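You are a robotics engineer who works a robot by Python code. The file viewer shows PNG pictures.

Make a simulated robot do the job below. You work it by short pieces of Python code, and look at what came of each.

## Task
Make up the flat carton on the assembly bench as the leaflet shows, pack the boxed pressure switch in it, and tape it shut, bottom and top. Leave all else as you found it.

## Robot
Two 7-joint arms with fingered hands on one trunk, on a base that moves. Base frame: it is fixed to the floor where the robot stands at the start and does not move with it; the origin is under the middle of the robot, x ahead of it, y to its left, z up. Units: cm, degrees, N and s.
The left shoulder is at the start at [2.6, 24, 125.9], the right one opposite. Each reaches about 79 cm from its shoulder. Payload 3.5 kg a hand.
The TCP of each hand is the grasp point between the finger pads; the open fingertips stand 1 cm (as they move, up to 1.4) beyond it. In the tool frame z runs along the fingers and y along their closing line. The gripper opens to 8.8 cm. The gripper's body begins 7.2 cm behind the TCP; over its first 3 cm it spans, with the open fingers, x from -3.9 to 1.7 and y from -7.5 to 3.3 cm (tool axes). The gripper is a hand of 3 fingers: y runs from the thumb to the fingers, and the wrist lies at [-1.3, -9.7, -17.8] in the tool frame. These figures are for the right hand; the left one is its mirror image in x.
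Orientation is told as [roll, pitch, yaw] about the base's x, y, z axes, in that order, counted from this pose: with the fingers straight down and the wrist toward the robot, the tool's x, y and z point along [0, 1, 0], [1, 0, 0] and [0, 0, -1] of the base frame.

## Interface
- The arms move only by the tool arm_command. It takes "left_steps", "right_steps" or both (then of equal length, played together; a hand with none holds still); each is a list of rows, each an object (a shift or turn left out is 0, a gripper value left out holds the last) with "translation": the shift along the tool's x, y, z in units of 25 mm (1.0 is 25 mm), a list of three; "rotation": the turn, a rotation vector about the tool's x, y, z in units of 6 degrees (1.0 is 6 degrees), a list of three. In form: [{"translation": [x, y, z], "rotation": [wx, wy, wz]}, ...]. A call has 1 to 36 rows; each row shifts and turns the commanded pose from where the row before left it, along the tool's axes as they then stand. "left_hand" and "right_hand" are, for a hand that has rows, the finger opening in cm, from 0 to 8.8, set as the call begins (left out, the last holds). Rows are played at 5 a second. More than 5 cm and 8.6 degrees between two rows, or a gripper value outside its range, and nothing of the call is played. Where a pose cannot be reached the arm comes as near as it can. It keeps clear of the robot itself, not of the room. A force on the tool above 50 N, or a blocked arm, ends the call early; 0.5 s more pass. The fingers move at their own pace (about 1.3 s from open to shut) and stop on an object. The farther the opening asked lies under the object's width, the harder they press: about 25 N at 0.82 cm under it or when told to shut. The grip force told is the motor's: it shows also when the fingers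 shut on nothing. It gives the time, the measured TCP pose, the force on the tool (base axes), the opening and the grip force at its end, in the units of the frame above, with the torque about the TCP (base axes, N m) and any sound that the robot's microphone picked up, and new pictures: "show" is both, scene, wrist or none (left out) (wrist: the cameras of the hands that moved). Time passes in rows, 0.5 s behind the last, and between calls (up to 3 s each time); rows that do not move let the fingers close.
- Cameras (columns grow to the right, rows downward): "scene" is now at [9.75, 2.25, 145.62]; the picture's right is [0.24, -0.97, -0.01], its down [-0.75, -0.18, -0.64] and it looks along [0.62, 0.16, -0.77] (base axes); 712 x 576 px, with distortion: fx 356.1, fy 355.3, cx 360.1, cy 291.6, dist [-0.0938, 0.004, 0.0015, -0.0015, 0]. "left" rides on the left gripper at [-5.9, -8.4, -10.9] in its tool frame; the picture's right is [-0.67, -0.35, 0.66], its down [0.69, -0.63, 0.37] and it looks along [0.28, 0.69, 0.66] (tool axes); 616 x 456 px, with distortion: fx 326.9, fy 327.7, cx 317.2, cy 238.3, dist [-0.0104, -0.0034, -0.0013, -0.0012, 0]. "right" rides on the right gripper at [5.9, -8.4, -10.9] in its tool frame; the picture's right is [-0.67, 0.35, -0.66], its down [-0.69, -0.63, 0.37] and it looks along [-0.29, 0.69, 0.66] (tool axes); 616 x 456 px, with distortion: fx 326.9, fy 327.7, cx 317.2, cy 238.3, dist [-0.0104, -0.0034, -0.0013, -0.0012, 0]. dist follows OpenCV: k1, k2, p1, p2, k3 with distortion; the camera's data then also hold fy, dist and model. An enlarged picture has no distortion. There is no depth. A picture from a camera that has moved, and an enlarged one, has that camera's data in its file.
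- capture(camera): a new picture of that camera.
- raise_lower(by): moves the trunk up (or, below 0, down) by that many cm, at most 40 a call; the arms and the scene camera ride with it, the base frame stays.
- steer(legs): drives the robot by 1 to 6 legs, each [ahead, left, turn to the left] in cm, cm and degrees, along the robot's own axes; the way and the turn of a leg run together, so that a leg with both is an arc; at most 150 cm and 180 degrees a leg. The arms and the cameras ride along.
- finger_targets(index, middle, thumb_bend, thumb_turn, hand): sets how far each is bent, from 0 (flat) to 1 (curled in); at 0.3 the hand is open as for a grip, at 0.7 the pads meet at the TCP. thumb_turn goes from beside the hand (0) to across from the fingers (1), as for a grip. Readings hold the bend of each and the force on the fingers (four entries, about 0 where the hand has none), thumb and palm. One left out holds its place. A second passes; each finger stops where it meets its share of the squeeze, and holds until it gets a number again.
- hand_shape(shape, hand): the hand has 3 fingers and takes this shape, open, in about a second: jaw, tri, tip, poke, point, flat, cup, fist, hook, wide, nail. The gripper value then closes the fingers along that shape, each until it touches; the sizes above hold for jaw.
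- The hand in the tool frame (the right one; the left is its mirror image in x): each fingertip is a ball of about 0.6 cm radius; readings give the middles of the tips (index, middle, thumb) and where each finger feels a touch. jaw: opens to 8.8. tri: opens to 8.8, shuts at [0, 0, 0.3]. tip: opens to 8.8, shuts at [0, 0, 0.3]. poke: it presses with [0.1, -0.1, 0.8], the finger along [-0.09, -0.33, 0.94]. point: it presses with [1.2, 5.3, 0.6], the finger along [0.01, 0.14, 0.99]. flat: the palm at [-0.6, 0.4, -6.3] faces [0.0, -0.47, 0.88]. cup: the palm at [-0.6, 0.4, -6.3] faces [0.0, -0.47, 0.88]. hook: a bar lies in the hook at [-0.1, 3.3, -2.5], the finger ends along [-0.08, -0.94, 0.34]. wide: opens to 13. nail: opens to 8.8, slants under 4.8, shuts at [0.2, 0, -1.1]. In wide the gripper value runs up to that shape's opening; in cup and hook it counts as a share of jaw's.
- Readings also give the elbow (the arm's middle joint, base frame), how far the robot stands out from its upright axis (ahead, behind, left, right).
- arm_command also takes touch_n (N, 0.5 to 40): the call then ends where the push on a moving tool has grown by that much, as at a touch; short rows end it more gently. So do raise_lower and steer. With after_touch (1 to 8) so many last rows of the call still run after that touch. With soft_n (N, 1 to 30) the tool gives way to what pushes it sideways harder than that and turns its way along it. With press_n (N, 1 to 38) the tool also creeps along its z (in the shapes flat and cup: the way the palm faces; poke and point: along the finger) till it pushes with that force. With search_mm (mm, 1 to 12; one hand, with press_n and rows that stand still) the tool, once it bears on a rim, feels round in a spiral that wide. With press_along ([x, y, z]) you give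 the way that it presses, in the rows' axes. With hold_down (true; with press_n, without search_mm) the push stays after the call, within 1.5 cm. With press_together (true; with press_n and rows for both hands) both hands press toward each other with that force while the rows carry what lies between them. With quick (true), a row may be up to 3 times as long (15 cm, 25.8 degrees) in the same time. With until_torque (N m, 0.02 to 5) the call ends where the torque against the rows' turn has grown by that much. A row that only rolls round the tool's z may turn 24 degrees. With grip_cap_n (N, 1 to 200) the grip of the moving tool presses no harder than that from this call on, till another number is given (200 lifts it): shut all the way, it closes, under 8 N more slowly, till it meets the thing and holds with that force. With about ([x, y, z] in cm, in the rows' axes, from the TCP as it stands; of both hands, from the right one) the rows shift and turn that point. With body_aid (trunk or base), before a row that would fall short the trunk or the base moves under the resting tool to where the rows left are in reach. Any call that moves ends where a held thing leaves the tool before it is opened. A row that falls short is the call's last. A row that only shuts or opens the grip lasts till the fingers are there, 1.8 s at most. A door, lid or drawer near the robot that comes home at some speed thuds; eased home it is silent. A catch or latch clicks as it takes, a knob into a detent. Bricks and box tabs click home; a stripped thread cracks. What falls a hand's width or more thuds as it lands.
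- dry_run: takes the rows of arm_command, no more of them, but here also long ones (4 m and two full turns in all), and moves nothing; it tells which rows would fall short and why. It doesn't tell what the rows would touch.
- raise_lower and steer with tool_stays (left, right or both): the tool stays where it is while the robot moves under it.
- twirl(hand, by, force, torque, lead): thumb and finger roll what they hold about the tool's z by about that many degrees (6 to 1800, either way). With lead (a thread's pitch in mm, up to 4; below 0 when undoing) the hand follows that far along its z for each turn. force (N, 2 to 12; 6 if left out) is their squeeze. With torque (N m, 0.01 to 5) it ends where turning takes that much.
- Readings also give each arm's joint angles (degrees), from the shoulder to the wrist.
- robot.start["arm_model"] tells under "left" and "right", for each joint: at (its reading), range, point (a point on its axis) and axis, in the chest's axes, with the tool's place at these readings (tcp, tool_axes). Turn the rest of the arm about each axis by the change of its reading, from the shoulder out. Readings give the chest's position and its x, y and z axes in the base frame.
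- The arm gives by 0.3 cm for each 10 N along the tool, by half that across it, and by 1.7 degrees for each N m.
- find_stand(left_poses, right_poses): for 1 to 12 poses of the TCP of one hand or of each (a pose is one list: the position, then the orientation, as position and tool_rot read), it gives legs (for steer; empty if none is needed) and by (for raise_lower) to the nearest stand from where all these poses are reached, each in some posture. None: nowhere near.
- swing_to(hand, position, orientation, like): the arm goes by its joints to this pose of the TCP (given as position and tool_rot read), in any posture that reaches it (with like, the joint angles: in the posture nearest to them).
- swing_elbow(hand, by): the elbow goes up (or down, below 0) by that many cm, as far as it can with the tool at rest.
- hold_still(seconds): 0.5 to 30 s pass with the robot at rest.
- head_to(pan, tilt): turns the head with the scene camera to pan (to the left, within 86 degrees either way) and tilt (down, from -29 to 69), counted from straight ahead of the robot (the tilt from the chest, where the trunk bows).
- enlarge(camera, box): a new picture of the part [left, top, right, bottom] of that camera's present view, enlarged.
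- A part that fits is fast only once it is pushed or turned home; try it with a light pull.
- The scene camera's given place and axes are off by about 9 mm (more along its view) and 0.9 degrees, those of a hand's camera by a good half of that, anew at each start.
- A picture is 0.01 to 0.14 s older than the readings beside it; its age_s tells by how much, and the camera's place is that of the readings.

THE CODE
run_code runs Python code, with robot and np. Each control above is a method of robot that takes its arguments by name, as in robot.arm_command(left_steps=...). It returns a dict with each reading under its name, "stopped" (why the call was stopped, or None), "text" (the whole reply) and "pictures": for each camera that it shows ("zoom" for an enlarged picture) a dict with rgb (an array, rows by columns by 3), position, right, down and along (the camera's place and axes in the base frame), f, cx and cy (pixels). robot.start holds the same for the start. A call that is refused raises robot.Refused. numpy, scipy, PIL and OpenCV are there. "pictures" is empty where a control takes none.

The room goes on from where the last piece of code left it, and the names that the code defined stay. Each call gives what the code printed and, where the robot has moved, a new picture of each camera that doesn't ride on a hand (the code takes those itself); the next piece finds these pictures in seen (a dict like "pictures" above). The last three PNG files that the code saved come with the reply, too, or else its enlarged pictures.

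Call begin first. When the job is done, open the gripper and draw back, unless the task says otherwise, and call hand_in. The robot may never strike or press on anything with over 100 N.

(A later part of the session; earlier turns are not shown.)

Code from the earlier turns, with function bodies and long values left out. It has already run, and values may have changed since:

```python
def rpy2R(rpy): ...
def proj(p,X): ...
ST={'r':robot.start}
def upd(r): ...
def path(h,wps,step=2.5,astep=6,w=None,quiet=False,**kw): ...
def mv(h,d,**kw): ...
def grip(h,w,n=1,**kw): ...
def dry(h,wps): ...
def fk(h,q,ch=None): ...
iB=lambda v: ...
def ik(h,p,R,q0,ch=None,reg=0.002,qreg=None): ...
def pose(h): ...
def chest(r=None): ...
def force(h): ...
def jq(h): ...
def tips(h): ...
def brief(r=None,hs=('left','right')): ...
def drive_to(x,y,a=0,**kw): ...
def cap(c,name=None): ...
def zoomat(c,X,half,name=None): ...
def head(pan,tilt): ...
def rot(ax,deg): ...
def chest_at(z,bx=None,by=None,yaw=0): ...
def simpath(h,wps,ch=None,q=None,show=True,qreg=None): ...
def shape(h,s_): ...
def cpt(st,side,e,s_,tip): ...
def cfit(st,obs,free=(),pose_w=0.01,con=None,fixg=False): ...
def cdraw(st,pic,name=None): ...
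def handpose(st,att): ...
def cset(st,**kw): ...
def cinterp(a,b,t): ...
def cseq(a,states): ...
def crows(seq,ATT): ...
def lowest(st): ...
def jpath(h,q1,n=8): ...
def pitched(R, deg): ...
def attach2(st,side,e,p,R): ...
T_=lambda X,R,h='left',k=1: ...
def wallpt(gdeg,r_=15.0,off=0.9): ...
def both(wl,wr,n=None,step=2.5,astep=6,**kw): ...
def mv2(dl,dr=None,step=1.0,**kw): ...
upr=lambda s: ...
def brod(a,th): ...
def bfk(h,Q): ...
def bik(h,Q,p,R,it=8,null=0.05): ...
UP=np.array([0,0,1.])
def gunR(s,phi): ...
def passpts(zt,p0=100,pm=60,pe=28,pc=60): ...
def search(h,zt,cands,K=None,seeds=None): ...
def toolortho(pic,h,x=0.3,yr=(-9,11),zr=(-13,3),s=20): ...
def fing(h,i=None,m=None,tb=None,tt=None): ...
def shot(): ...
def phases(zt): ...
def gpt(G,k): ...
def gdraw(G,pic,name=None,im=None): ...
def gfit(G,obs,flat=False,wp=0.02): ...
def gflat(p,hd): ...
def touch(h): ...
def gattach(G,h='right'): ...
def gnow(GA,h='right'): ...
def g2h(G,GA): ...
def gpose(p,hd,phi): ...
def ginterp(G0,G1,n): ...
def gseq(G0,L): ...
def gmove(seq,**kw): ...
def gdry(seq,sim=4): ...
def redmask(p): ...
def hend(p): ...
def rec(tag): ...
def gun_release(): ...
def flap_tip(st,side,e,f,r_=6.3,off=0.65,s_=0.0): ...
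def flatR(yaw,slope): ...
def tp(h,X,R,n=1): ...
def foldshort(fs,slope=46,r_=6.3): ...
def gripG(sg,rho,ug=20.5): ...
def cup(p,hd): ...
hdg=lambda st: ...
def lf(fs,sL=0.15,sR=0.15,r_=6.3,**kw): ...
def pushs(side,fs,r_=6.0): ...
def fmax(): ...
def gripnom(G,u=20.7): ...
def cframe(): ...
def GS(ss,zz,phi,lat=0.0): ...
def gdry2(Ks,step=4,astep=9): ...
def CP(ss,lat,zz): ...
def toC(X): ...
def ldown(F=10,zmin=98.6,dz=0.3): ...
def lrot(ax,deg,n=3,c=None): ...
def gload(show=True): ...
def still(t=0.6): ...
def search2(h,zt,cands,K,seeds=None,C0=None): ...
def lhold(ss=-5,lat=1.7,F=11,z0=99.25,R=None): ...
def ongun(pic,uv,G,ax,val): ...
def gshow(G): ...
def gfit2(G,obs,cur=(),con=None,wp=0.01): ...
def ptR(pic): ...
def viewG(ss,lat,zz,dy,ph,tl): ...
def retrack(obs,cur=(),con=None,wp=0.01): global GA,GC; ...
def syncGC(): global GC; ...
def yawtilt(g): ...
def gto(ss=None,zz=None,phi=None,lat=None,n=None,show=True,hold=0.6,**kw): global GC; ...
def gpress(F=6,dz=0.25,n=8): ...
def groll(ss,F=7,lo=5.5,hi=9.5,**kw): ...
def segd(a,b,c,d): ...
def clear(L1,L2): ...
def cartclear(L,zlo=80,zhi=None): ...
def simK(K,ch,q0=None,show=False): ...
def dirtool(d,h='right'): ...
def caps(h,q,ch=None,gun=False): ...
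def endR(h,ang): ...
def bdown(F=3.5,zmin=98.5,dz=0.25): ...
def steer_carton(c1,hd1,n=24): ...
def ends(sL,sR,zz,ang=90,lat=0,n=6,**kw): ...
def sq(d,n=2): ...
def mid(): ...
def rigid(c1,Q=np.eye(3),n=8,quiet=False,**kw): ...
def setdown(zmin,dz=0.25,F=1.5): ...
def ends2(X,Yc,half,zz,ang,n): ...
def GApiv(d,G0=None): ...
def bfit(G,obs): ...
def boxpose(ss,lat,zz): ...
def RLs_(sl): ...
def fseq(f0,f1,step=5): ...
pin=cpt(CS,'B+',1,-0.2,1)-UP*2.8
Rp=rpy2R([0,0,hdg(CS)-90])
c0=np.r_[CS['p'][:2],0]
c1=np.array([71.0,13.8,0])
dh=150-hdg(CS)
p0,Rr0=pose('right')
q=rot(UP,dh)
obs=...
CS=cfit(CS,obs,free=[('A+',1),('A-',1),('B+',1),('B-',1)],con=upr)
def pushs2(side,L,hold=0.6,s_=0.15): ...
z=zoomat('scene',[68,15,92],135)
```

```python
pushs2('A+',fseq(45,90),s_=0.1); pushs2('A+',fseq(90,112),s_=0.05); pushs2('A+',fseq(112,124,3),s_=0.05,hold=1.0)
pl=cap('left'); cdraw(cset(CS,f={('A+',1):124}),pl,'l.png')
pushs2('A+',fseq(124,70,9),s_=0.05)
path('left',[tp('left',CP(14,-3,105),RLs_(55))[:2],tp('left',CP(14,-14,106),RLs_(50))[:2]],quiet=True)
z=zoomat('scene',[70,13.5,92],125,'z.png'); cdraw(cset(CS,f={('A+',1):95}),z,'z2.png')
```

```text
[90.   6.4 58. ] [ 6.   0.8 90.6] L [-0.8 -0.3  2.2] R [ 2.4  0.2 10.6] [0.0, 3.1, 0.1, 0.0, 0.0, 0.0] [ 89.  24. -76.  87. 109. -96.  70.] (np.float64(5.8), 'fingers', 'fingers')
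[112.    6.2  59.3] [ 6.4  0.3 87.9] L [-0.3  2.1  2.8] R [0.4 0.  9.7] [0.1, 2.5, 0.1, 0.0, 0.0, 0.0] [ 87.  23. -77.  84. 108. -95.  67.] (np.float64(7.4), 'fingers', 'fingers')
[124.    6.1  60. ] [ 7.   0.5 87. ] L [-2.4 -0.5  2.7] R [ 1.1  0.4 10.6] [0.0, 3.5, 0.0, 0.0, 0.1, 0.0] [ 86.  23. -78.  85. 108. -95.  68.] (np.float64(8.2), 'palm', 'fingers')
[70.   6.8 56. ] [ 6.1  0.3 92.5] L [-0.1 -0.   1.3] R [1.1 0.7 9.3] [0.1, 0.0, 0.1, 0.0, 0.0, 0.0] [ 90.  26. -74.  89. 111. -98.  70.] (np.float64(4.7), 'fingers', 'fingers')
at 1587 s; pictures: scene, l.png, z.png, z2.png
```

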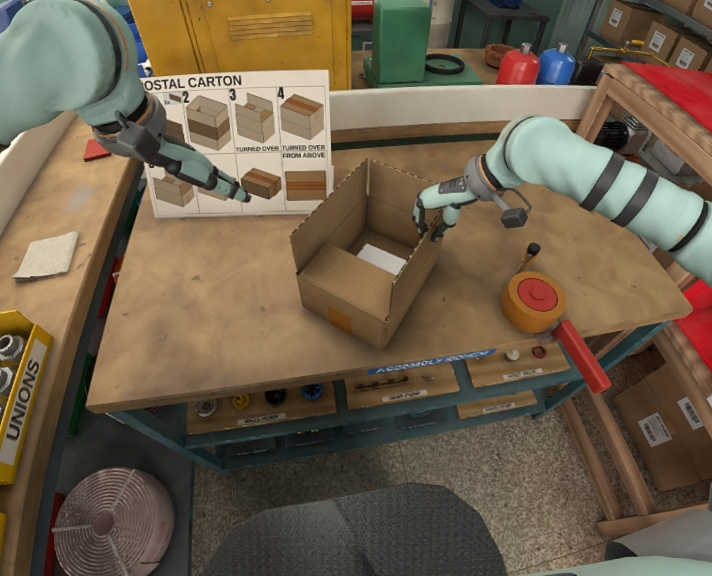

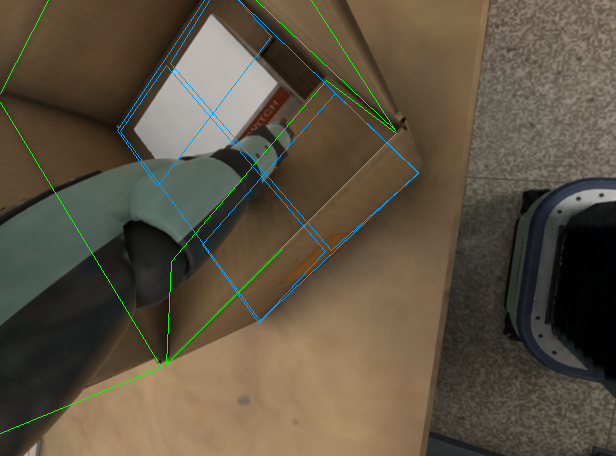

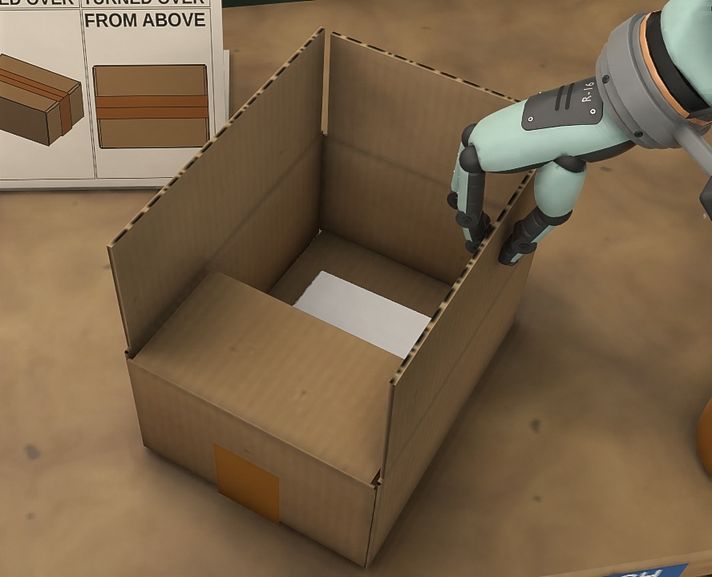

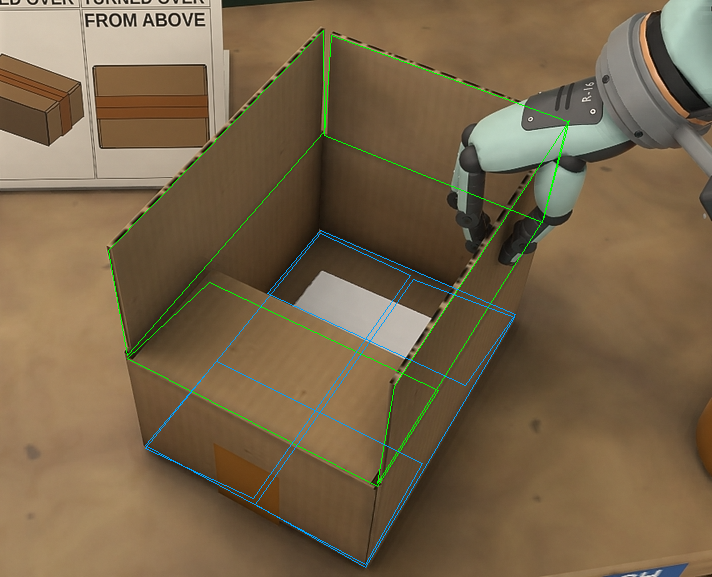

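```python
CS=cfit(CS,[(z,(108,248),('B-',1,1,1)),(z,(323,29),('B-',1,-1,1)),(z,(392,382),('B+',1,1,1)),(z,(330,33),('A-',1,-1,1)),(z,(379,484),('B+',1,1,0)),(z,(126,354),('B-',1,1,0)),(z,(366,568),('B+',-1,1,0)),(z,(144,446),('B-',-1,1,0)),(z,(325,135),('B-',1,-1,0))],free=[('A-',1),('B+',1),('B-',1)],con=upr)
for f in(86,90,94): print(f,proj(z,cpt(cset(CS,f={('A+',1):f}),'A+',1,-1,1)))
for k in range(5):
    if force('right')[2]<1.5: break
    mv('right',[0,0,0.15],quiet=True); still(0.5); print(force('right'))
Rn=flatR(-95,35); piv=pose('right')[0].copy(); t0=CP(9.5,-9.5,87.3)
path('left',[tp('left',CP(9.5,-14,101),Rn)[:2],tp('left',CP(9.5,-11.5,87.3),Rn)[:2]],quiet=True); brief(hs=('left',))
dh=150.3-hdg(CS)
path('left',[tp('left',t0,Rn,5)]+[tp('left',piv+rot(UP,dh*i/8)@(t0-piv),Rn) for i in range(1,9)]); still(0.5); brief()
CS=cset(CS,p=piv+rot(UP,dh)@(CS['p']-piv),R=rot(UP,dh)@CS['R'],f={('A+',1):90})
z=zoomat('scene',[70,13.5,92],125,'z.png'); cdraw(CS,z,'z2.png')
```

```text
p [72.36 13.22 85.29] axes [[-0.764, 0.646, 0.002], [-0.646, -0.764, 0.0], [0.001, -0.001, 1.0]] skew 0.8 {('A-', 1): np.float64(0.9), ('B+', 1): np.float64(1.9), ('B-', 1): np.float64(-1.7)} res [0.08 0.02 0.09 0.13 0.08 0.05 0.1  0.16 0.31]
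86 [[207.83 267.39]]
90 [[208.54 273.53]]
94 [[208.89 279.97]]
[ 0.29 -0.06  6.1 ]
[-0.22 -0.06  1.6 ]
[-0.94  0.4   0.1 ]
t=1593.7 stopped=None
 left: p=[72.55 36.98 86.61] rpy=[ -0.2   7.1 -94.9] F=[0.4 0.7 0.2] M=[0.   0.   0.01] w=0.0 g=0.0 ff=[0.0, 0.0, 0.0, 0.0, 0.0, 0.0] j=[ 63  33 -46  63 114 -92 -36] elb=[ 49.  58. 106.]
  > stops so far: 3, the hardest at 52 N
t=1596.7 stopped=None
 left: p=[67.16 35.91 86.85] rpy=[  0.    6.5 -95.1] F=[ 1.3  1.  -0.2] M=[-0.02 -0.01  0.05] w=8.05 g=0.1 ff=[0.6, 0.6, 0.0, 0.1, 0.0, 0.0] j=[ 57  38 -47  82 112 -89 -26] elb=[ 47.  62. 105.]
  > stops so far: 3, the hardest at 52 N
t=1597.2 stopped=None
 left: p=[67.17 35.91 86.85] rpy=[ -0.2   6.6 -95.3] F=[0.9 0.  0.5] M=[0.02 0.01 0.02] w=8.05 g=0.0 ff=[0.5, 0.6, 0.0, 0.0, 0.0, 0.0] j=[ 57  38 -47  82 112 -89 -26] elb=[ 47.  62. 105.]
 right: p=[68.73  5.11 95.77] rpy=[ 0.2 -0.2 60.1] F=[-0.2 -1.1  1.2] M=[-0.   -0.01 -0.02] w=0.02 g=21.9 ff=[11.8, 7.7, 0.0, 0.1, 20.8, 0.0] j=[ 57  65 -47 100 110 -68  -1] elb=[ 42. -21. 113.]
  > stops so far: 3, the hardest at 52 N
at 1597 s; pictures: scene, z.png, z2.png
```

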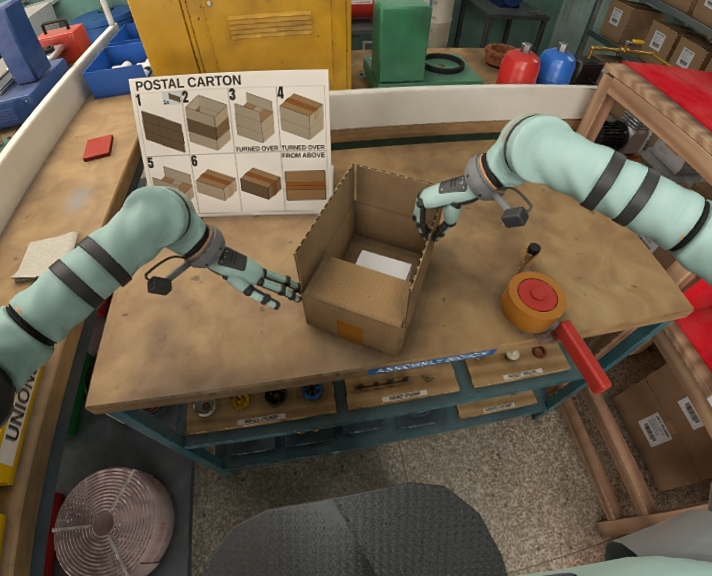

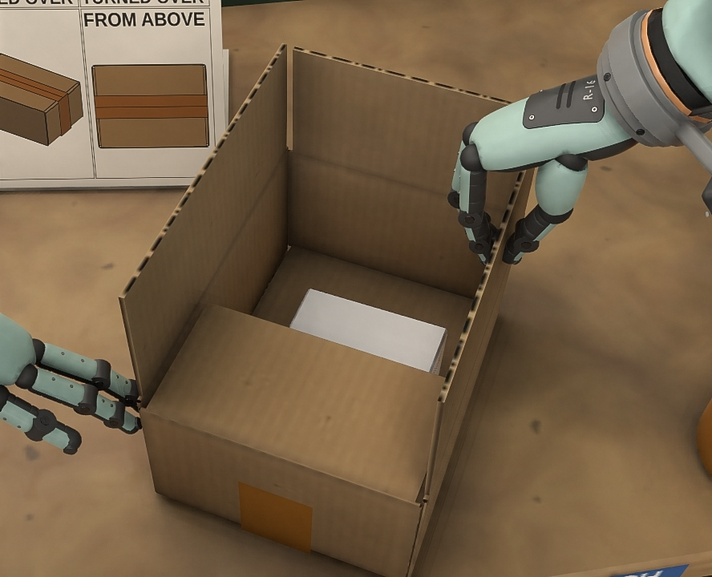

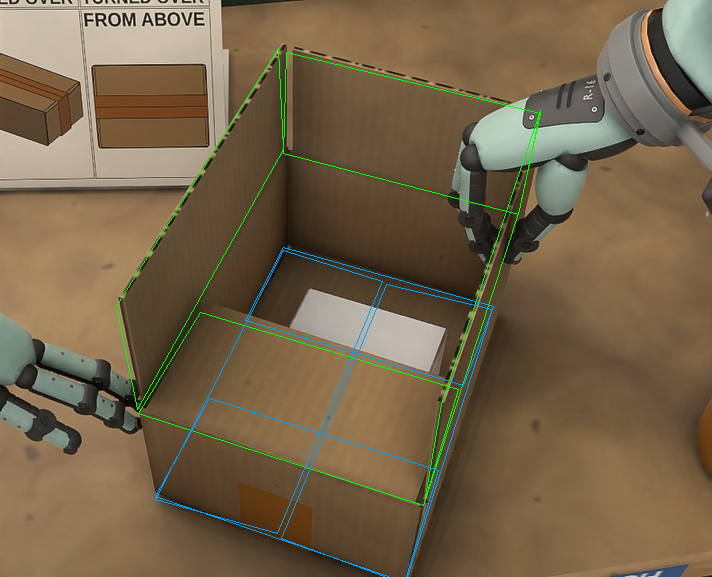

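```python
CS=cfit(CS,[(z,(121,297),('B-',1,1,1)),(z,(285,45),('B-',1,-1,1)),(z,(442,400),('B+',1,1,1)),(z,(293,48),('A-',1,-1,1)),(z,(424,503),('B+',1,1,0)),(z,(140,406),('B-',1,1,0)),(z,(157,494),('B-',-1,1,0)),(z,(288,149),('B-',1,-1,0))],free=[('A-',1),('B+',1),('B-',1)],con=upr); print(hdg(CS))
path('left',[tp('left',CP(9.5,-13,88),Rn)[:2],tp('left',CP(10,-14,103),Rn)[:2]],quiet=True)
grip('right',4.0,n=4,grip_cap_n=200); mv('right',[0,0,7],step=1.5,quiet=True)
path('right',[([62,-8,104],flatR(50,35))],quiet=True)
path('left',[tp('left',CP(8,0.4,103),RLs_(56))[:2],tp('left',flap_tip(CS,'A+',1,75,6.5,s_=0.05),RLs_(57))[:2]],step=2,quiet=True)
pushs2('A+',fseq(75,120),s_=0.05); pushs2('A+',fseq(120,131,3),s_=0.05,hold=1.0); pushs2('A+',fseq(131,75,9),s_=0.05)
path('left',[tp('left',CP(12,-2,104),RLs_(55))[:2],tp('left',CP(10,-14,106),RLs_(50))[:2]],quiet=True)
z=zoomat('scene',[70,13.5,92],125,'z.png'); cdraw(cset(CS,f={('A+',1):90}),z,'z2.png')
```

```text
p [70.96 13.53 85.31] axes [[-0.863, 0.506, 0.002], [-0.506, -0.863, 0.0], [0.002, -0.001, 1.0]] skew 1.1 {('A-', 1): np.float64(-0.1), ('B+', 1): np.float64(2.1), ('B-', 1): np.float64(-1.4)} res [0.21 0.04 0.13 0.03 0.13 0.1  0.05 0.2 ]
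149.6037486386052
t=1601.5 stopped=None
 right: p=[68.73  5.1  95.73] rpy=[ 0.2 -0.2 60.1] F=[-0.4 -0.3  0. ] M=[ 0.    0.02 -0.01] w=3.89 g=0.0 ff=[0.0, 0.0, 0.1, 0.0, 0.0, 0.1] j=[ 57  65 -47 100 110 -68  -1] elb=[ 42. -21. 113.]
  > stops so far: 3, the hardest at 52 N
[120.    6.1  59.8] [ 6.3  0.6 87.6] L [-0.7  0.1  2.2] R [-0.1 -0.3  0.1] [0.0, 2.3, 0.1, 0.1, 0.0, 0.0] [ 92.  23. -83.  90. 109. -91.  83.] (np.float64(16.2), 'hand', 'fingers')
[131.    6.1  60. ] [ 7.5  0.5 86.5] L [-2.8  0.5  3.3] R [-1.   0.3 -0.1] [0.1, 3.3, 0.0, 0.1, 0.0, 0.0] [ 90.  23. -84.  91. 108. -90.  84.] (np.float64(16.8), 'hand', 'fingers')
[75.   6.7 56.5] [ 6.   0.2 92. ] L [ 0.3  0.  -0.4] R [ 0.2 -0.8  0. ] [0.0, 0.0, 0.1, 0.0, 0.1, 0.0] [ 94.  25. -80.  92. 111. -94.  85.] (np.float64(16.2), 'hand', 'fingers')
at 1619 s; pictures: scene, z.png, z2.png
```

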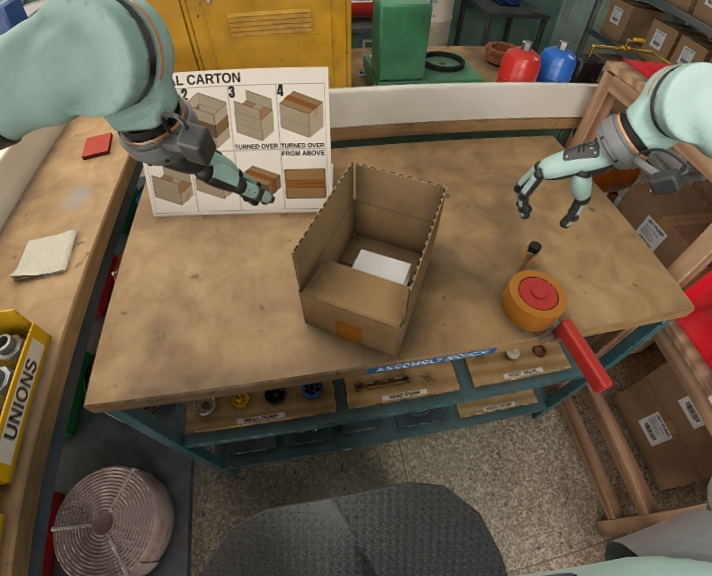

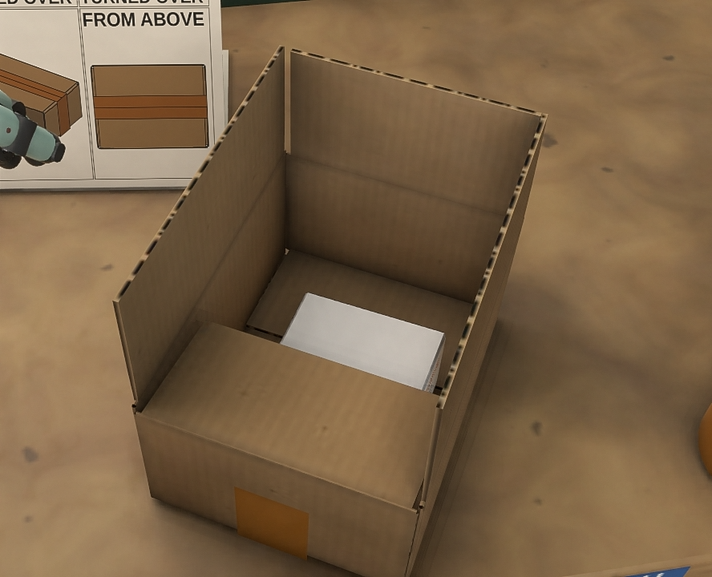

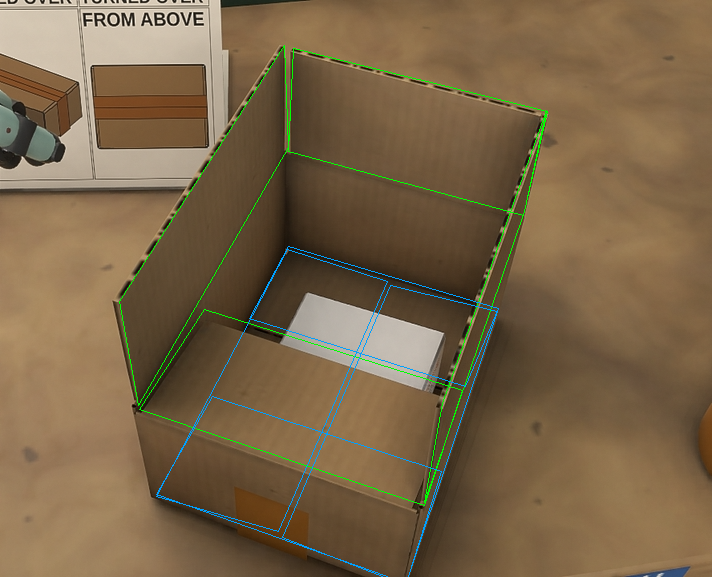

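```python
CS=cfit(CS,[(z,(116,301),('B-',1,1,1)),(z,(282,47),('B-',1,-1,1)),(z,(441,406),('B+',1,1,1)),(z,(545,115),('B+',1,-1,1)),(z,(290,50),('A-',1,-1,1)),(z,(540,116),('A-',1,1,1)),(z,(419,510),('B+',1,1,0)),(z,(134,408),('B-',1,1,0)),(z,(152,497),('B-',-1,1,0)),(z,(286,152),('B-',1,-1,0))],free=[('A-',1),('B+',1),('B-',1)],con=upr); print(hdg(CS)); CS['f'][('A+',1)]=97
for bx,by,cz in((18,8,116),(17,6,114),(19,12,116)):
    ch=chest_at(cz,bx,by,0); QL=[]; q=jq('left')
    for f,r_,sl in((-18,7.4,50),(30,7.3,52),(90,6.4,58),(130,6.1,60)):
        q,e=ik('left',*tp('left',flap_tip(CS,'A-',1,f,r_,s_=0.1),RLs_(sl))[:2],q,ch); QL.append(q); print(' L',f,q.round(0),round(e,2))
    for yw,sl in((45,30),(45,45),(55,25)):
        p_,R_,_=tp('right',CP(13.05,2,87.3),flatR(yw,sl)); q,e=ik('right',p_,R_,jq('right'),ch,qreg=[50,45,-35,100,100,-90,30])
        print(bx,by,cz,yw,sl,q.round(0),round(e,2),'elb',fk('right',q,ch)[2][3].round(0),min(clear(caps('left',ql,ch),caps('right',q,ch)) for ql in QL),cartclear(caps('right',q,ch)))
```

```text
p [70.92 13.8  85.13] axes [[-0.861, 0.508, 0.002], [-0.508, -0.861, 0.0], [0.002, -0.001, 1.0]] skew 1.6 {('A-', 1): np.float64(0.2), ('B+', 1): np.float64(0.4), ('B-', 1): np.float64(-1.1)} res [0.14 0.04 0.19 0.03 0.05 0.11 0.19 0.06 0.08 0.23]
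149.48028280079996
 L -18 [ 96.  29. -73.  64. 112. -92.  53.] 0.0
 L 30 [ 95.  39. -75.  83. 114. -93.  62.] 0.0
 L 90 [ 91.  39. -78.  86. 114. -93.  63.] 0.0
 L 130 [ 88.  34. -79.  77. 112. -92.  59.] 0.0
18 8 116 45 30 [  42.   17.  -56.  123.   57. -111.   72.] 0.0 elb [ 42. -20.  92.] (np.float64(9.7), 'cam', 'fore') (np.float64(0.6), 'palm')
18 8 116 45 45 [  64.   21.  -63.  116.   86. -115.   88.] 0.0 elb [ 51. -19. 101.] (np.float64(5.6), 'cam', 'fore') (np.float64(-0.1), 'palm')
18 8 116 55 25 [ 40.  24. -54. 124.  55. -93.  53.] 0.0 elb [ 42. -24.  93.] (np.float64(9.6), 'cam', 'fore') (np.float64(-0.2), 'palm')
 L -18 [ 98.  32. -71.  65. 115. -95.  52.] 0.0
 L 30 [ 97.  43. -73.  84. 117. -96.  61.] 0.0
 L 90 [ 92.  43. -76.  87. 117. -96.  62.] 0.0
 L 130 [ 90.  38. -77.  79. 114. -94.  58.] 0.0
17 6 114 45 30 [  53.   18.  -60.  121.   63. -110.   80.] 0.0 elb [ 46. -21.  94.] (np.float64(9.7), 'cam', 'fore') (np.float64(0.6), 'palm')
17 6 114 45 45 [  71.   19.  -63.  112.   89. -114.   90.] 0.0 elb [ 52. -19. 102.] (np.float64(5.6), 'cam', 'fore') (np.float64(-0.1), 'palm')
17 6 114 55 25 [ 49.  24. -58. 122.  58. -94.  60.] 0.0 elb [ 45. -24.  93.] (np.float64(9.6), 'cam', 'fore') (np.float64(-0.2), 'palm')
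 L -18 [ 98.  23. -74.  61. 112. -92.  55.] 0.0
 L 30 [ 97.  34. -76.  81. 114. -93.  66.] 0.0
 L 90 [ 93.  34. -79.  84. 114. -93.  67.] 0.0
 L 130 [ 90.  28. -80.  75. 112. -92.  62.] 0.0
19 12 116 45 30 [  38.   25.  -54.  130.   59. -110.   71.] 0.0 elb [ 42. -20.  92.] (np.float64(9.7), 'cam', 'fore') (np.float64(0.6), 'palm')
19 12 116 45 45 [  61.   28.  -62.  124.   87. -116.   89.] 0.0 elb [ 51. -19. 101.] (np.float64(5.6), 'cam', 'fore') (np.float64(-0.1), 'palm')
19 12 116 55 25 [ 33.  29. -49. 130.  57. -94.  48.] 0.0 elb [ 40. -23.  92.] (np.float64(9.6), 'cam', 'fore') (np.float64(-0.2), 'palm')
at 1619 s; pictures: none, as the robot has not moved
```

```python
shape('right','flat')
path('right',[([62,-4,104],flatR(45,35))],quiet=True)
drive_to(18,8.3); upd(robot.raise_lower(by=-2,tool_stays='both')); print(chest()[0])
s=head(8,50)
Rs=flatR(35,38)
path('right',[tp('right',CP(18,12,101),Rs)[:2],tp('right',CP(15.5,2,88),Rs)[:2],tp('right',CP(13.6,1.5,87.3),Rs,4)])
path('left',[tp('left',CP(-6,0.8,105),RLs_(50))[:2],tp('left',flap_tip(CS,'A-',1,-19,7.4,s_=0.1)+UP*5,RLs_(50))[:2]])
z=zoomat('scene',[68,15,92],150,'z.png'); cdraw(CS,z,'z2.png'); pl=cap('left'); cdraw(CS,pl,'l.png')
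```

```text
base (array([18.35,  8.45]), 0.0) None
[ 19.13   7.94 115.6 ]
t=1627.6 stopped=None
 right: p=[ 51.94  -6.09 102.44] rpy=[ 0.2  8.5 39.9] F=[ 0.5 -0.2  0. ] M=[0.02 0.04 0.  ] w=0.02 g=0.0 ff=[0.0, 0.0, 0.0, 0.0, 0.1, 0.0] j=[  59   63  -30  144  114 -112   82] elb=[ 44. -38. 111.]
  > right hand out of reach, approached as far as the arm can: row 8 (row 8: joint 4 at its end (1 is at the shoulder); short by 0.8 cm and 0.0 degrees)
  > stops so far: 3, the hardest at 52 N
t=1629.4 stopped=None
 left: p=[ 75.57   8.69 103.46] rpy=[ -0.2  22.  -30.2] F=[ 0.3 -0.4  0.7] M=[ 0.01 -0.    0.01] w=8.05 g=0.1 ff=[0.1, 0.0, 0.0, 0.0, 0.0, 0.0] j=[101  29 -71  63 118 -98  55] elb=[ 55.  33. 121.]
  > stops so far: 3, the hardest at 52 N
at 1629 s; pictures: scene, z.png, z2.png, l.png
```

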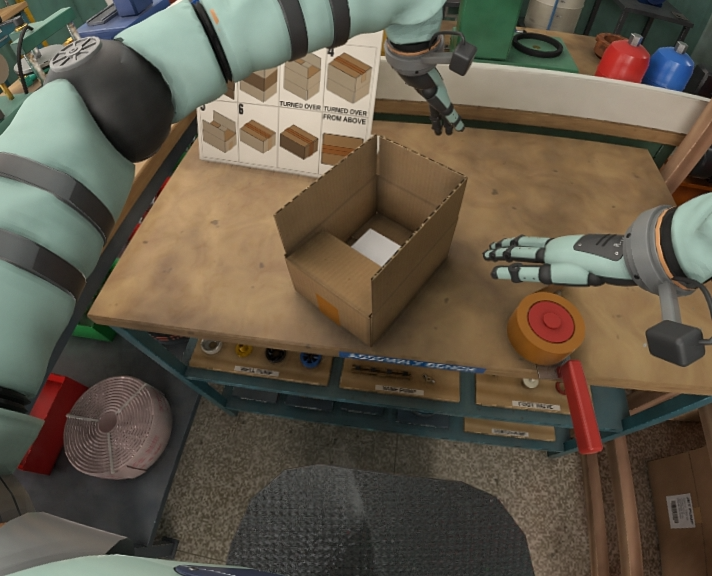

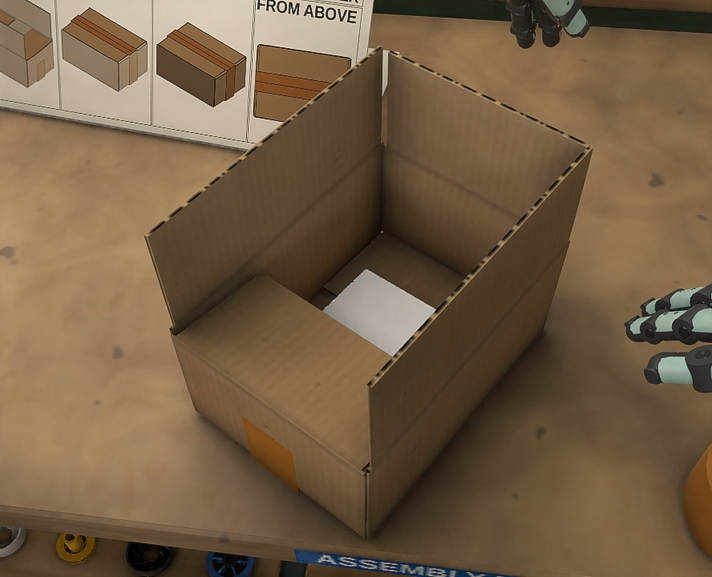

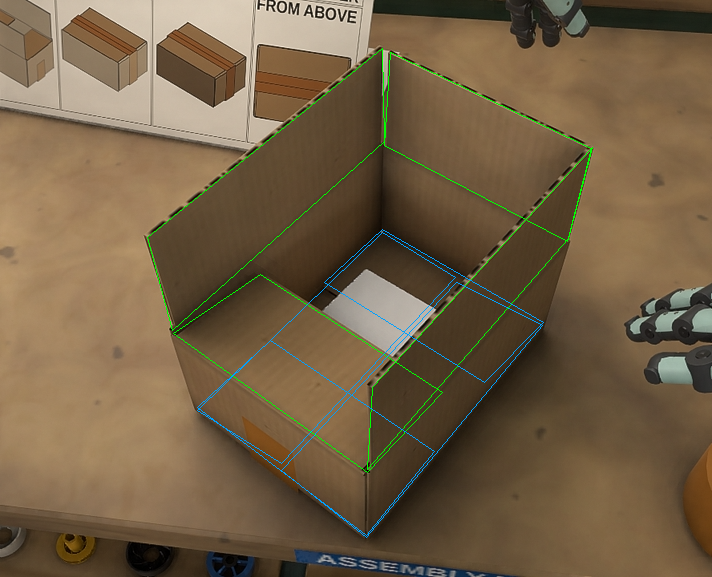

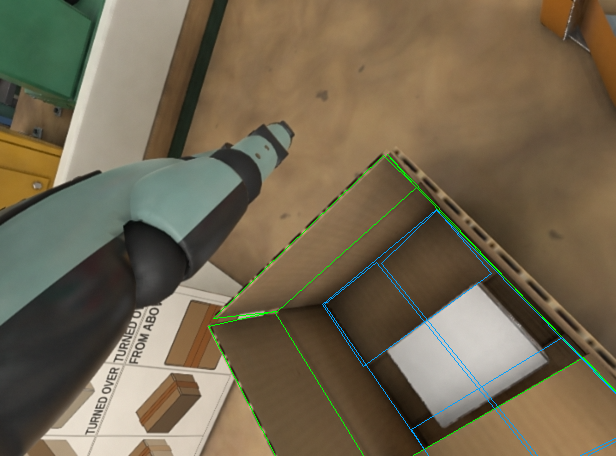

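```python
print(toC(tips('right')))
Rs=flatR(40,44)
W=[tp('right',CP(8,17,92),flatR(45,46))[:2],tp('right',CP(14.5,11,87.5),flatR(45,46))[:2],tp('right',CP(14.5,4,87.3),Rs)[:2],tp('right',CP(13.6,1.5,87.3),Rs)[:2]]
q=jq('right')
for w_ in W:
    q=simpath('right',[w_],None,q); print(cartclear(caps('right',q)),clear(caps('left',jq('left')),caps('right',q)))
r=dry('right',W)
```

```text
[[  4.22  18.54 103.47]
 [  2.28  18.41 102.88]
 [  7.51  20.54 105.79]]
   [48.29 -2.46 93.2 ] [  43.   35.  -35.  143.  118. -151.  100.] err 0.12 m 1 elb [ 44. -29.  96.]
(np.float64(11.4), 'palm') (np.float64(17.6), 'cam', 'fore')
   [45.74  6.01 88.7 ] [  45.   21.  -53.  135.   98. -147.  103.] err 0.0 m 9 elb [ 44. -22.  93.]
(np.float64(6.7), 'palm') (np.float64(18.6), 'cam', 'fore')
   [48.8  12.65 88.19] [  49.   11.  -54.  121.   87. -142.  100.] err 0.0 m 22 elb [ 45. -16.  94.]
(np.float64(2.3), 'palm') (np.float64(14.0), 'upper', 'fore')
   [50.84 14.35 88.19] [  50.    8.  -53.  115.   84. -138.   94.] err 0.0 m 26 elb [ 46. -14.  94.]
(np.float64(1.1), 'palm') (np.float64(12.7), 'upper', 'fore')
6 every row is in reach
right fingertips at the last pose, as now bent (base frame): [[51.4, 31.3, 87.9], [53.2, 30.6, 87.2], [47.8, 30.8, 90.6]]
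at 1629 s; pictures: scene
```

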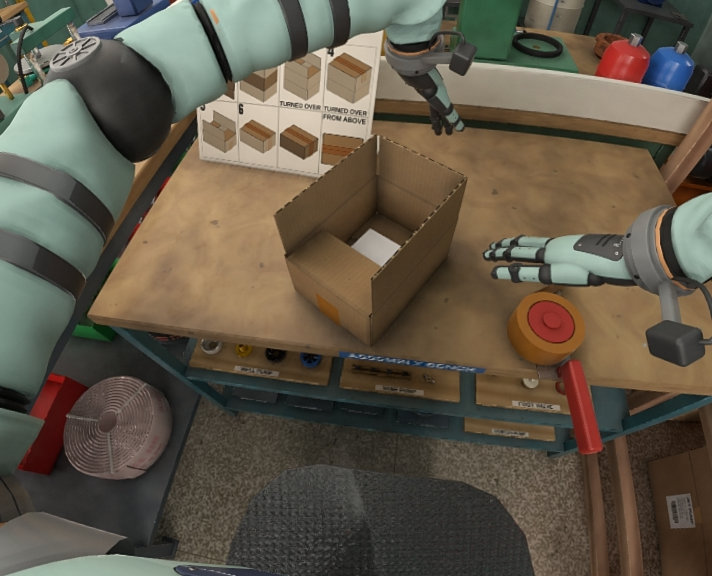

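```python
for w_ in W:
    path('right',[w_],step=1.5,quiet=True); brief(hs=('right',))
    if iB(ST['r']['right_elbow'])[2]<97: upd(robot.swing_elbow(hand='right',by=5)); brief(hs=('right',))
print(toC(tips('right')),clear(caps('left',jq('left')),caps('right',jq('right'))))
```

```text
t=1631.4 stopped=None
 right: p=[48.18 -2.45 93.03] rpy=[-0.1 17.7 44.6] F=[0.5 0.3 0.5] M=[ 0.02  0.02 -0.01] w=0.02 g=0.1 ff=[0.0, 0.0, 0.0, 0.0, 0.0, 0.1] j=[  41   33  -33  144  121 -156  103] elb=[ 43. -28.  95.]
  > stops so far: 3, the hardest at 52 N
t=1632.3 stopped=None
 right: p=[48.19 -2.61 93.09] rpy=[-0.3 17.7 44.7] F=[-0.5  0.4 -0.4] M=[0.03 0.03 0.  ] w=0.02 g=0.0 ff=[0.0, 0.0, 0.0, 0.0, 0.0, 0.0] j=[  48   42  -40  144  109 -135   93] elb=[ 45. -31. 100.]
  > stops so far: 3, the hardest at 52 N
t=1634.3 stopped=None
 right: p=[45.51  5.98 88.75] rpy=[ 0.3 18.3 45.4] F=[ 0.2 -0.9  0.4] M=[-0.01  0.03  0.03] w=0.02 g=0.1 ff=[0.0, 0.0, 0.0, 0.1, 0.0, 0.1] j=[  51   26  -57  136   96 -137  102] elb=[ 47. -23.  97.]
  > stops so far: 3, the hardest at 52 N
t=1635.0 stopped=None
 right: p=[45.54  5.98 88.74] rpy=[ 0.2 18.3 45.4] F=[ 0.3 -0.2 -1. ] M=[0.   0.02 0.01] w=0.02 g=0.1 ff=[0.1, 0.1, 0.0, 0.1, 0.1, 0.1] j=[  60   32  -64  136   92 -123  101] elb=[ 49. -25. 101.]
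  > stops so far: 3, the hardest at 52 N
t=1636.6 stopped=None
 right: p=[48.93 12.8  88.01] rpy=[ 0.  15.8 39.9] F=[ 0.2 -0.4 -0.2] M=[ 0.01 -0.01 -0.01] w=0.02 g=0.1 ff=[0.0, 0.0, 0.0, 0.1, 0.0, 0.1] j=[  64   20  -66  122   86 -122  102] elb=[ 51. -18. 101.]
  > stops so far: 3, the hardest at 52 N
t=1637.3 stopped=None
 right: p=[50.87 14.45 88.31] rpy=[ 0.  16.  39.9] F=[-0.   0.4  0.3] M=[0.02 0.02 0.01] w=0.02 g=0.0 ff=[0.1, 0.1, 0.0, 0.0, 0.0, 0.0] j=[  64   18  -63  117   86 -120   98] elb=[ 51. -17. 101.]
  > stops so far: 3, the hardest at 52 N
[[15.67  1.42 88.12]
 [13.76  1.37 87.44]
 [18.86  3.11 90.79]] (np.float64(12.7), 'upper', 'fore')
at 1637 s; pictures: scene
```

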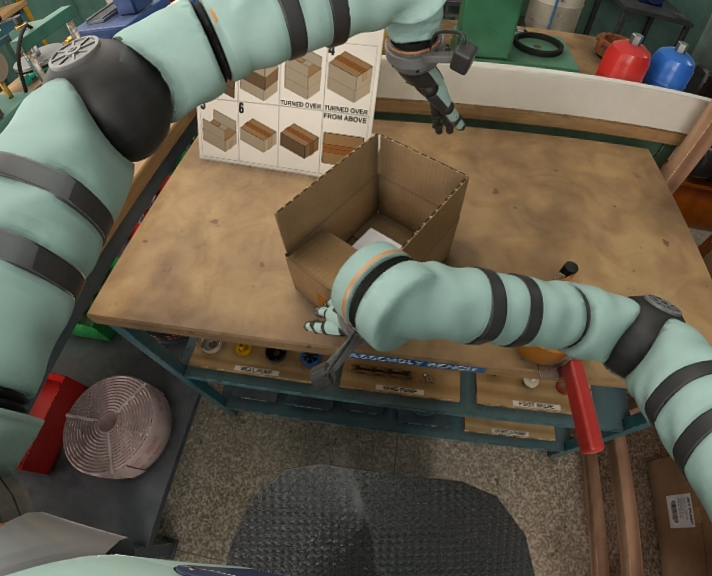

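```python
mv('right',-0.55*cframe()[1],step=0.2,quiet=True); still(0.5); print(force('right'),toC(tips('right')[1]))
path('left',[tp('left',flap_tip(CS,'A-',1,-21,7.6,s_=0.1),RLs_(50))[:2]],step=1.0,quiet=True); still(0.5); print(force('left'))
pushs2('A-',fseq(-21,15),s_=0.1); pushs2('A-',fseq(15,45),s_=0.1)
z=zoomat('scene',[70,13.5,93],140); cdraw(cset(CS,f={('A-',1):45}),z,'z.png')
```

```text
[-0.57  0.22 -0.3 ] [13.2   1.37 87.46]
[-0.35  0.28 -0.6 ]
[15.   7.3 51.4] [-11.1   0.6  97.1] L [-2.5  0.2  1.6] R [ 1.5  0.6 -0.1] [1.8, 0.9, 0.0, 0.0, 0.0, 0.1] [ 96.  36. -73.  78. 115. -95.  60.] (np.float64(9.8), 'cam', 'fore')
[45.   7.2 53.5] [-7.6  0.9 95.6] L [-3.1 -0.4  2.6] R [ 2.2  0.4 -0.7] [2.3, 1.4, 0.0, 0.0, 0.1, 0.0] [ 94.  40. -74.  88. 114. -95.  66.] (np.float64(6.8), 'cam', 'fore')
at 1646 s; pictures: scene, z.png
```

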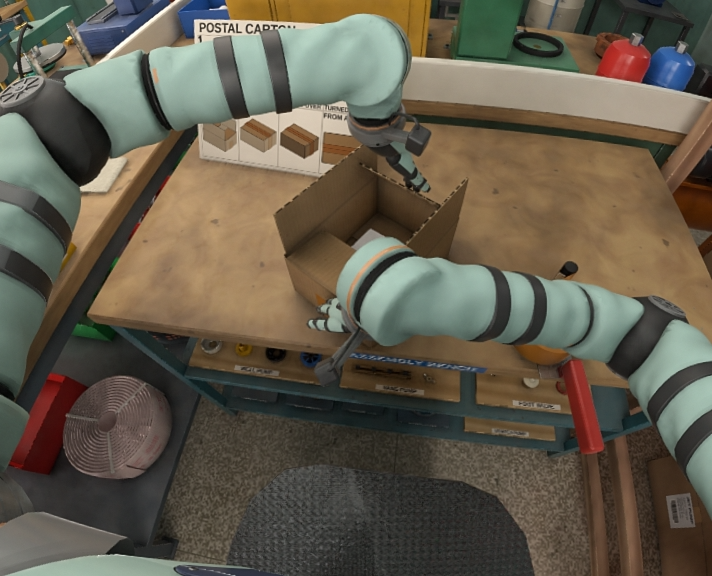

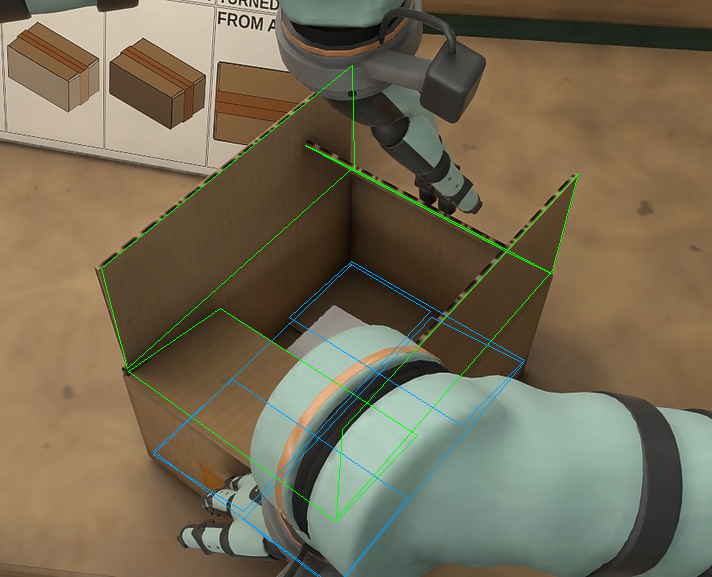

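```python
pushs2('A-',fseq(45,90),s_=0.05); pushs2('A-',fseq(90,115),s_=0.05); pushs2('A-',fseq(115,128,3),s_=0.05,hold=1.0)
pl=cap('left'); cdraw(cset(CS,f={('A-',1):128}),pl,'l.png')
pushs2('A-',fseq(128,72,9),s_=0.05)
path('left',[tp('left',CP(-6,-1,104),RLs_(52))[:2],tp('left',CP(0,-14,105),flatR(-70,46))[:2]],quiet=True)
z=zoomat('scene',[70,13.5,92],140,'z.png'); cdraw(cset(CS,f={('A-',1):90}),z,'z2.png')
```

```text
[90.   6.4 58. ] [-5.6  0.2 90.4] L [1.2 1.1 3. ] R [ 1.5 -1.   0.1] [0.0, 3.0, 0.0, 0.1, 0.1, 0.0] [ 90.  40. -76.  86. 114. -95.  64.] (np.float64(6.5), 'cam', 'fore')
[115.    6.2  59.5] [-6.2  0.1 87.7] L [1.3 0.6 3.3] R [ 0.1 -0.3 -0.4] [0.1, 3.4, 0.0, 0.1, 0.1, 0.0] [ 88.  36. -77.  82. 113. -94.  62.] (np.float64(7.5), 'cam', 'fore')
[128.    6.1  60. ] [-7.   0.3 86.6] L [ 2.2 -0.5  2.4] R [-0.2  0.5 -0.2] [0.0, 3.1, 0.0, 0.1, 0.0, 0.1] [ 88.  34. -78.  78. 112. -94.  60.] (np.float64(8.4), 'cam', 'fore')
[72.   6.7 56.2] [-6.1  0.2 92.3] L [ 0.2 -0.  -0.6] R [ 0.  -0.4 -0.2] [0.0, 0.0, 0.0, 0.0, 0.1, 0.0] [ 92.  40. -76.  87. 116. -95.  64.] (np.float64(6.6), 'cam', 'fore')
at 1660 s; pictures: scene, l.png, z.png, z2.png
```

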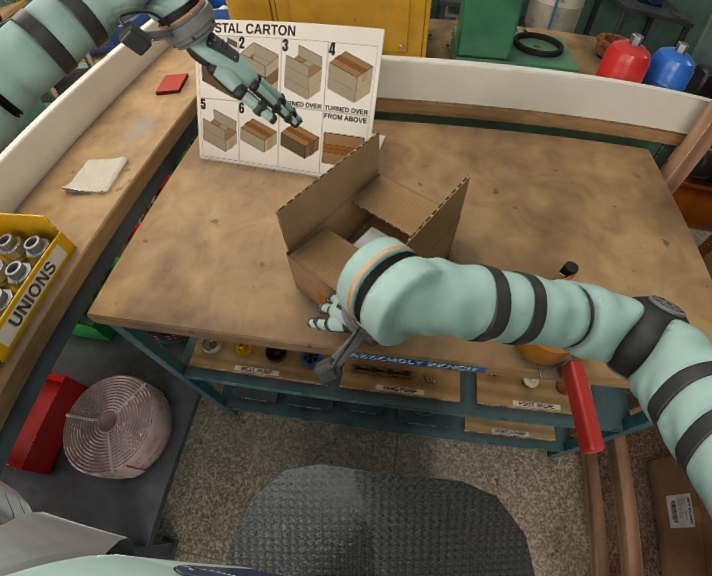

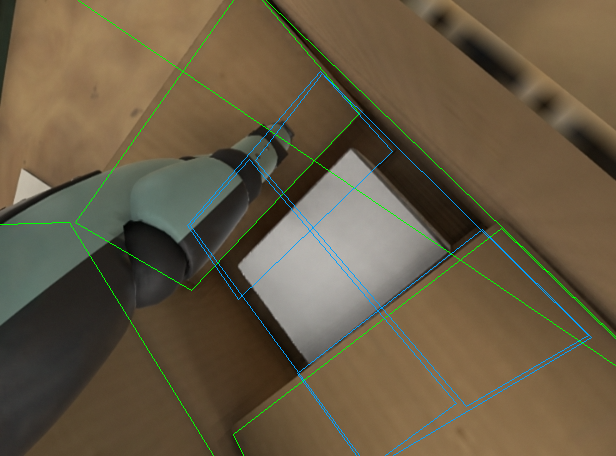

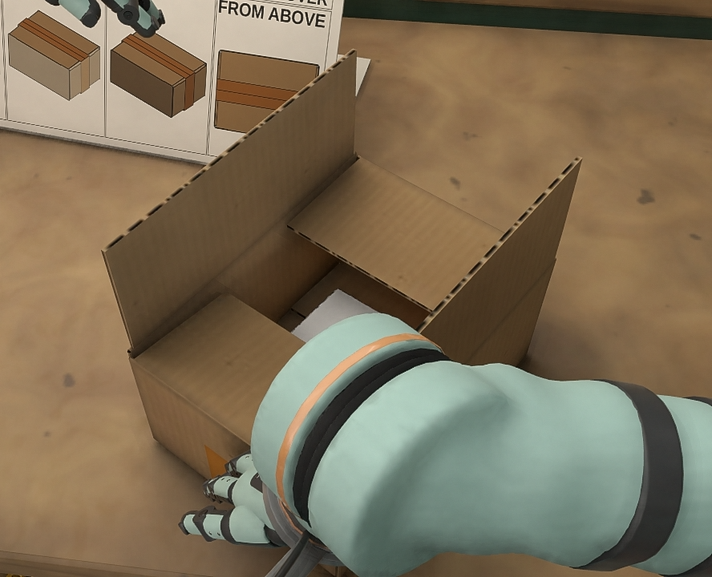

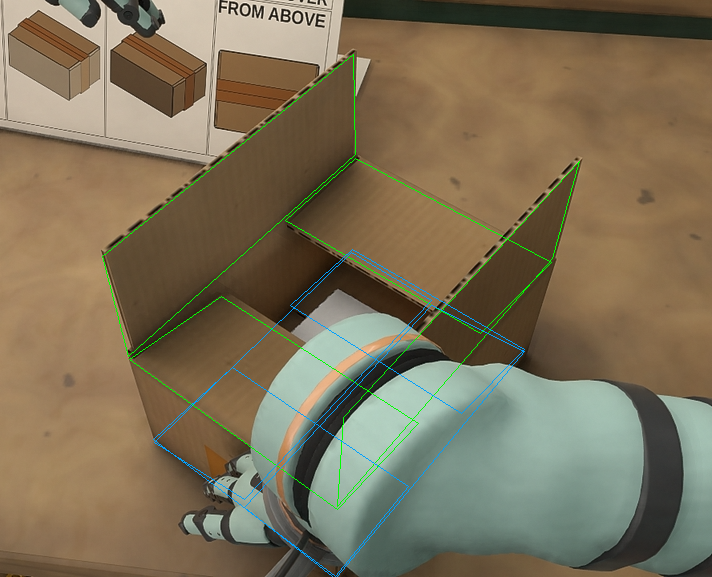

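```python
CS['f'][('A-',1)]=95
RL=flatR(-95,46); RRr=flatR(60,46)
W=[tp('right',CP(14.6,4,87.3),Rs)[:2],tp('right',CP(14.6,11,87.5),flatR(45,46))[:2],tp('right',CP(9,15,90),flatR(50,46))[:2],tp('right',CP(3,13.5,95),RRr)[:2],tp('right',flap_tip(CS,'B+',1,-16,6.3,s_=0.15),RRr)[:2]]
for w_ in W:
    r=path('right',[w_],step=1.5,quiet=True); print(jq('right').round(0),iB(ST['r']['right_elbow']).round(0),force('right').round(1),r['stopped'])
path('left',[tp('left',flap_tip(CS,'B-',1,-20,6.3,s_=0.15)+UP*4,RL)[:2],tp('left',flap_tip(CS,'B-',1,-16,6.3,s_=0.15),RL)[:2]],step=1.5)
z=zoomat('scene',[70,13.5,92],125,'z.png'); cdraw(CS,z,'z2.png')
```

```text
[  64.   21.  -66.  123.   86. -122.  103.] [ 51. -19. 101.] [ 0.2  0.4 -0.2] None
[  60.   32.  -64.  137.   93. -123.  101.] [ 49. -25. 101.] [-0.5 -0.4 -0.2] None
[  54.   46.  -51.  140.   98. -117.   80.] [ 46. -32. 103.] [-0.4  1.  -0.2] None
[  60.   50.  -40.  127.  113. -115.   56.] [ 47. -33. 106.] [-0.8 -1.   1.6] None
[  63.   47.  -40.  121.  113. -116.   55.] [ 49. -31. 107.] [-0.4  0.3 -0.4] None
t=1669.2 stopped=None
 left: p=[75.28 32.81 97.35] rpy=[ -0.1  18.1 -95.3] F=[-0.1 -0.3  0. ] M=[-0.02  0.04 -0.01] w=0.0 g=0.1 ff=[0.1, 0.0, 0.1, 0.0, 0.0, 0.0] j=[  76   52  -51   69  132 -111  -28] elb=[ 51.  48. 113.]
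  > stops so far: 3, the hardest at 52 N
at 1669 s; pictures: scene, z.png, z2.png
```

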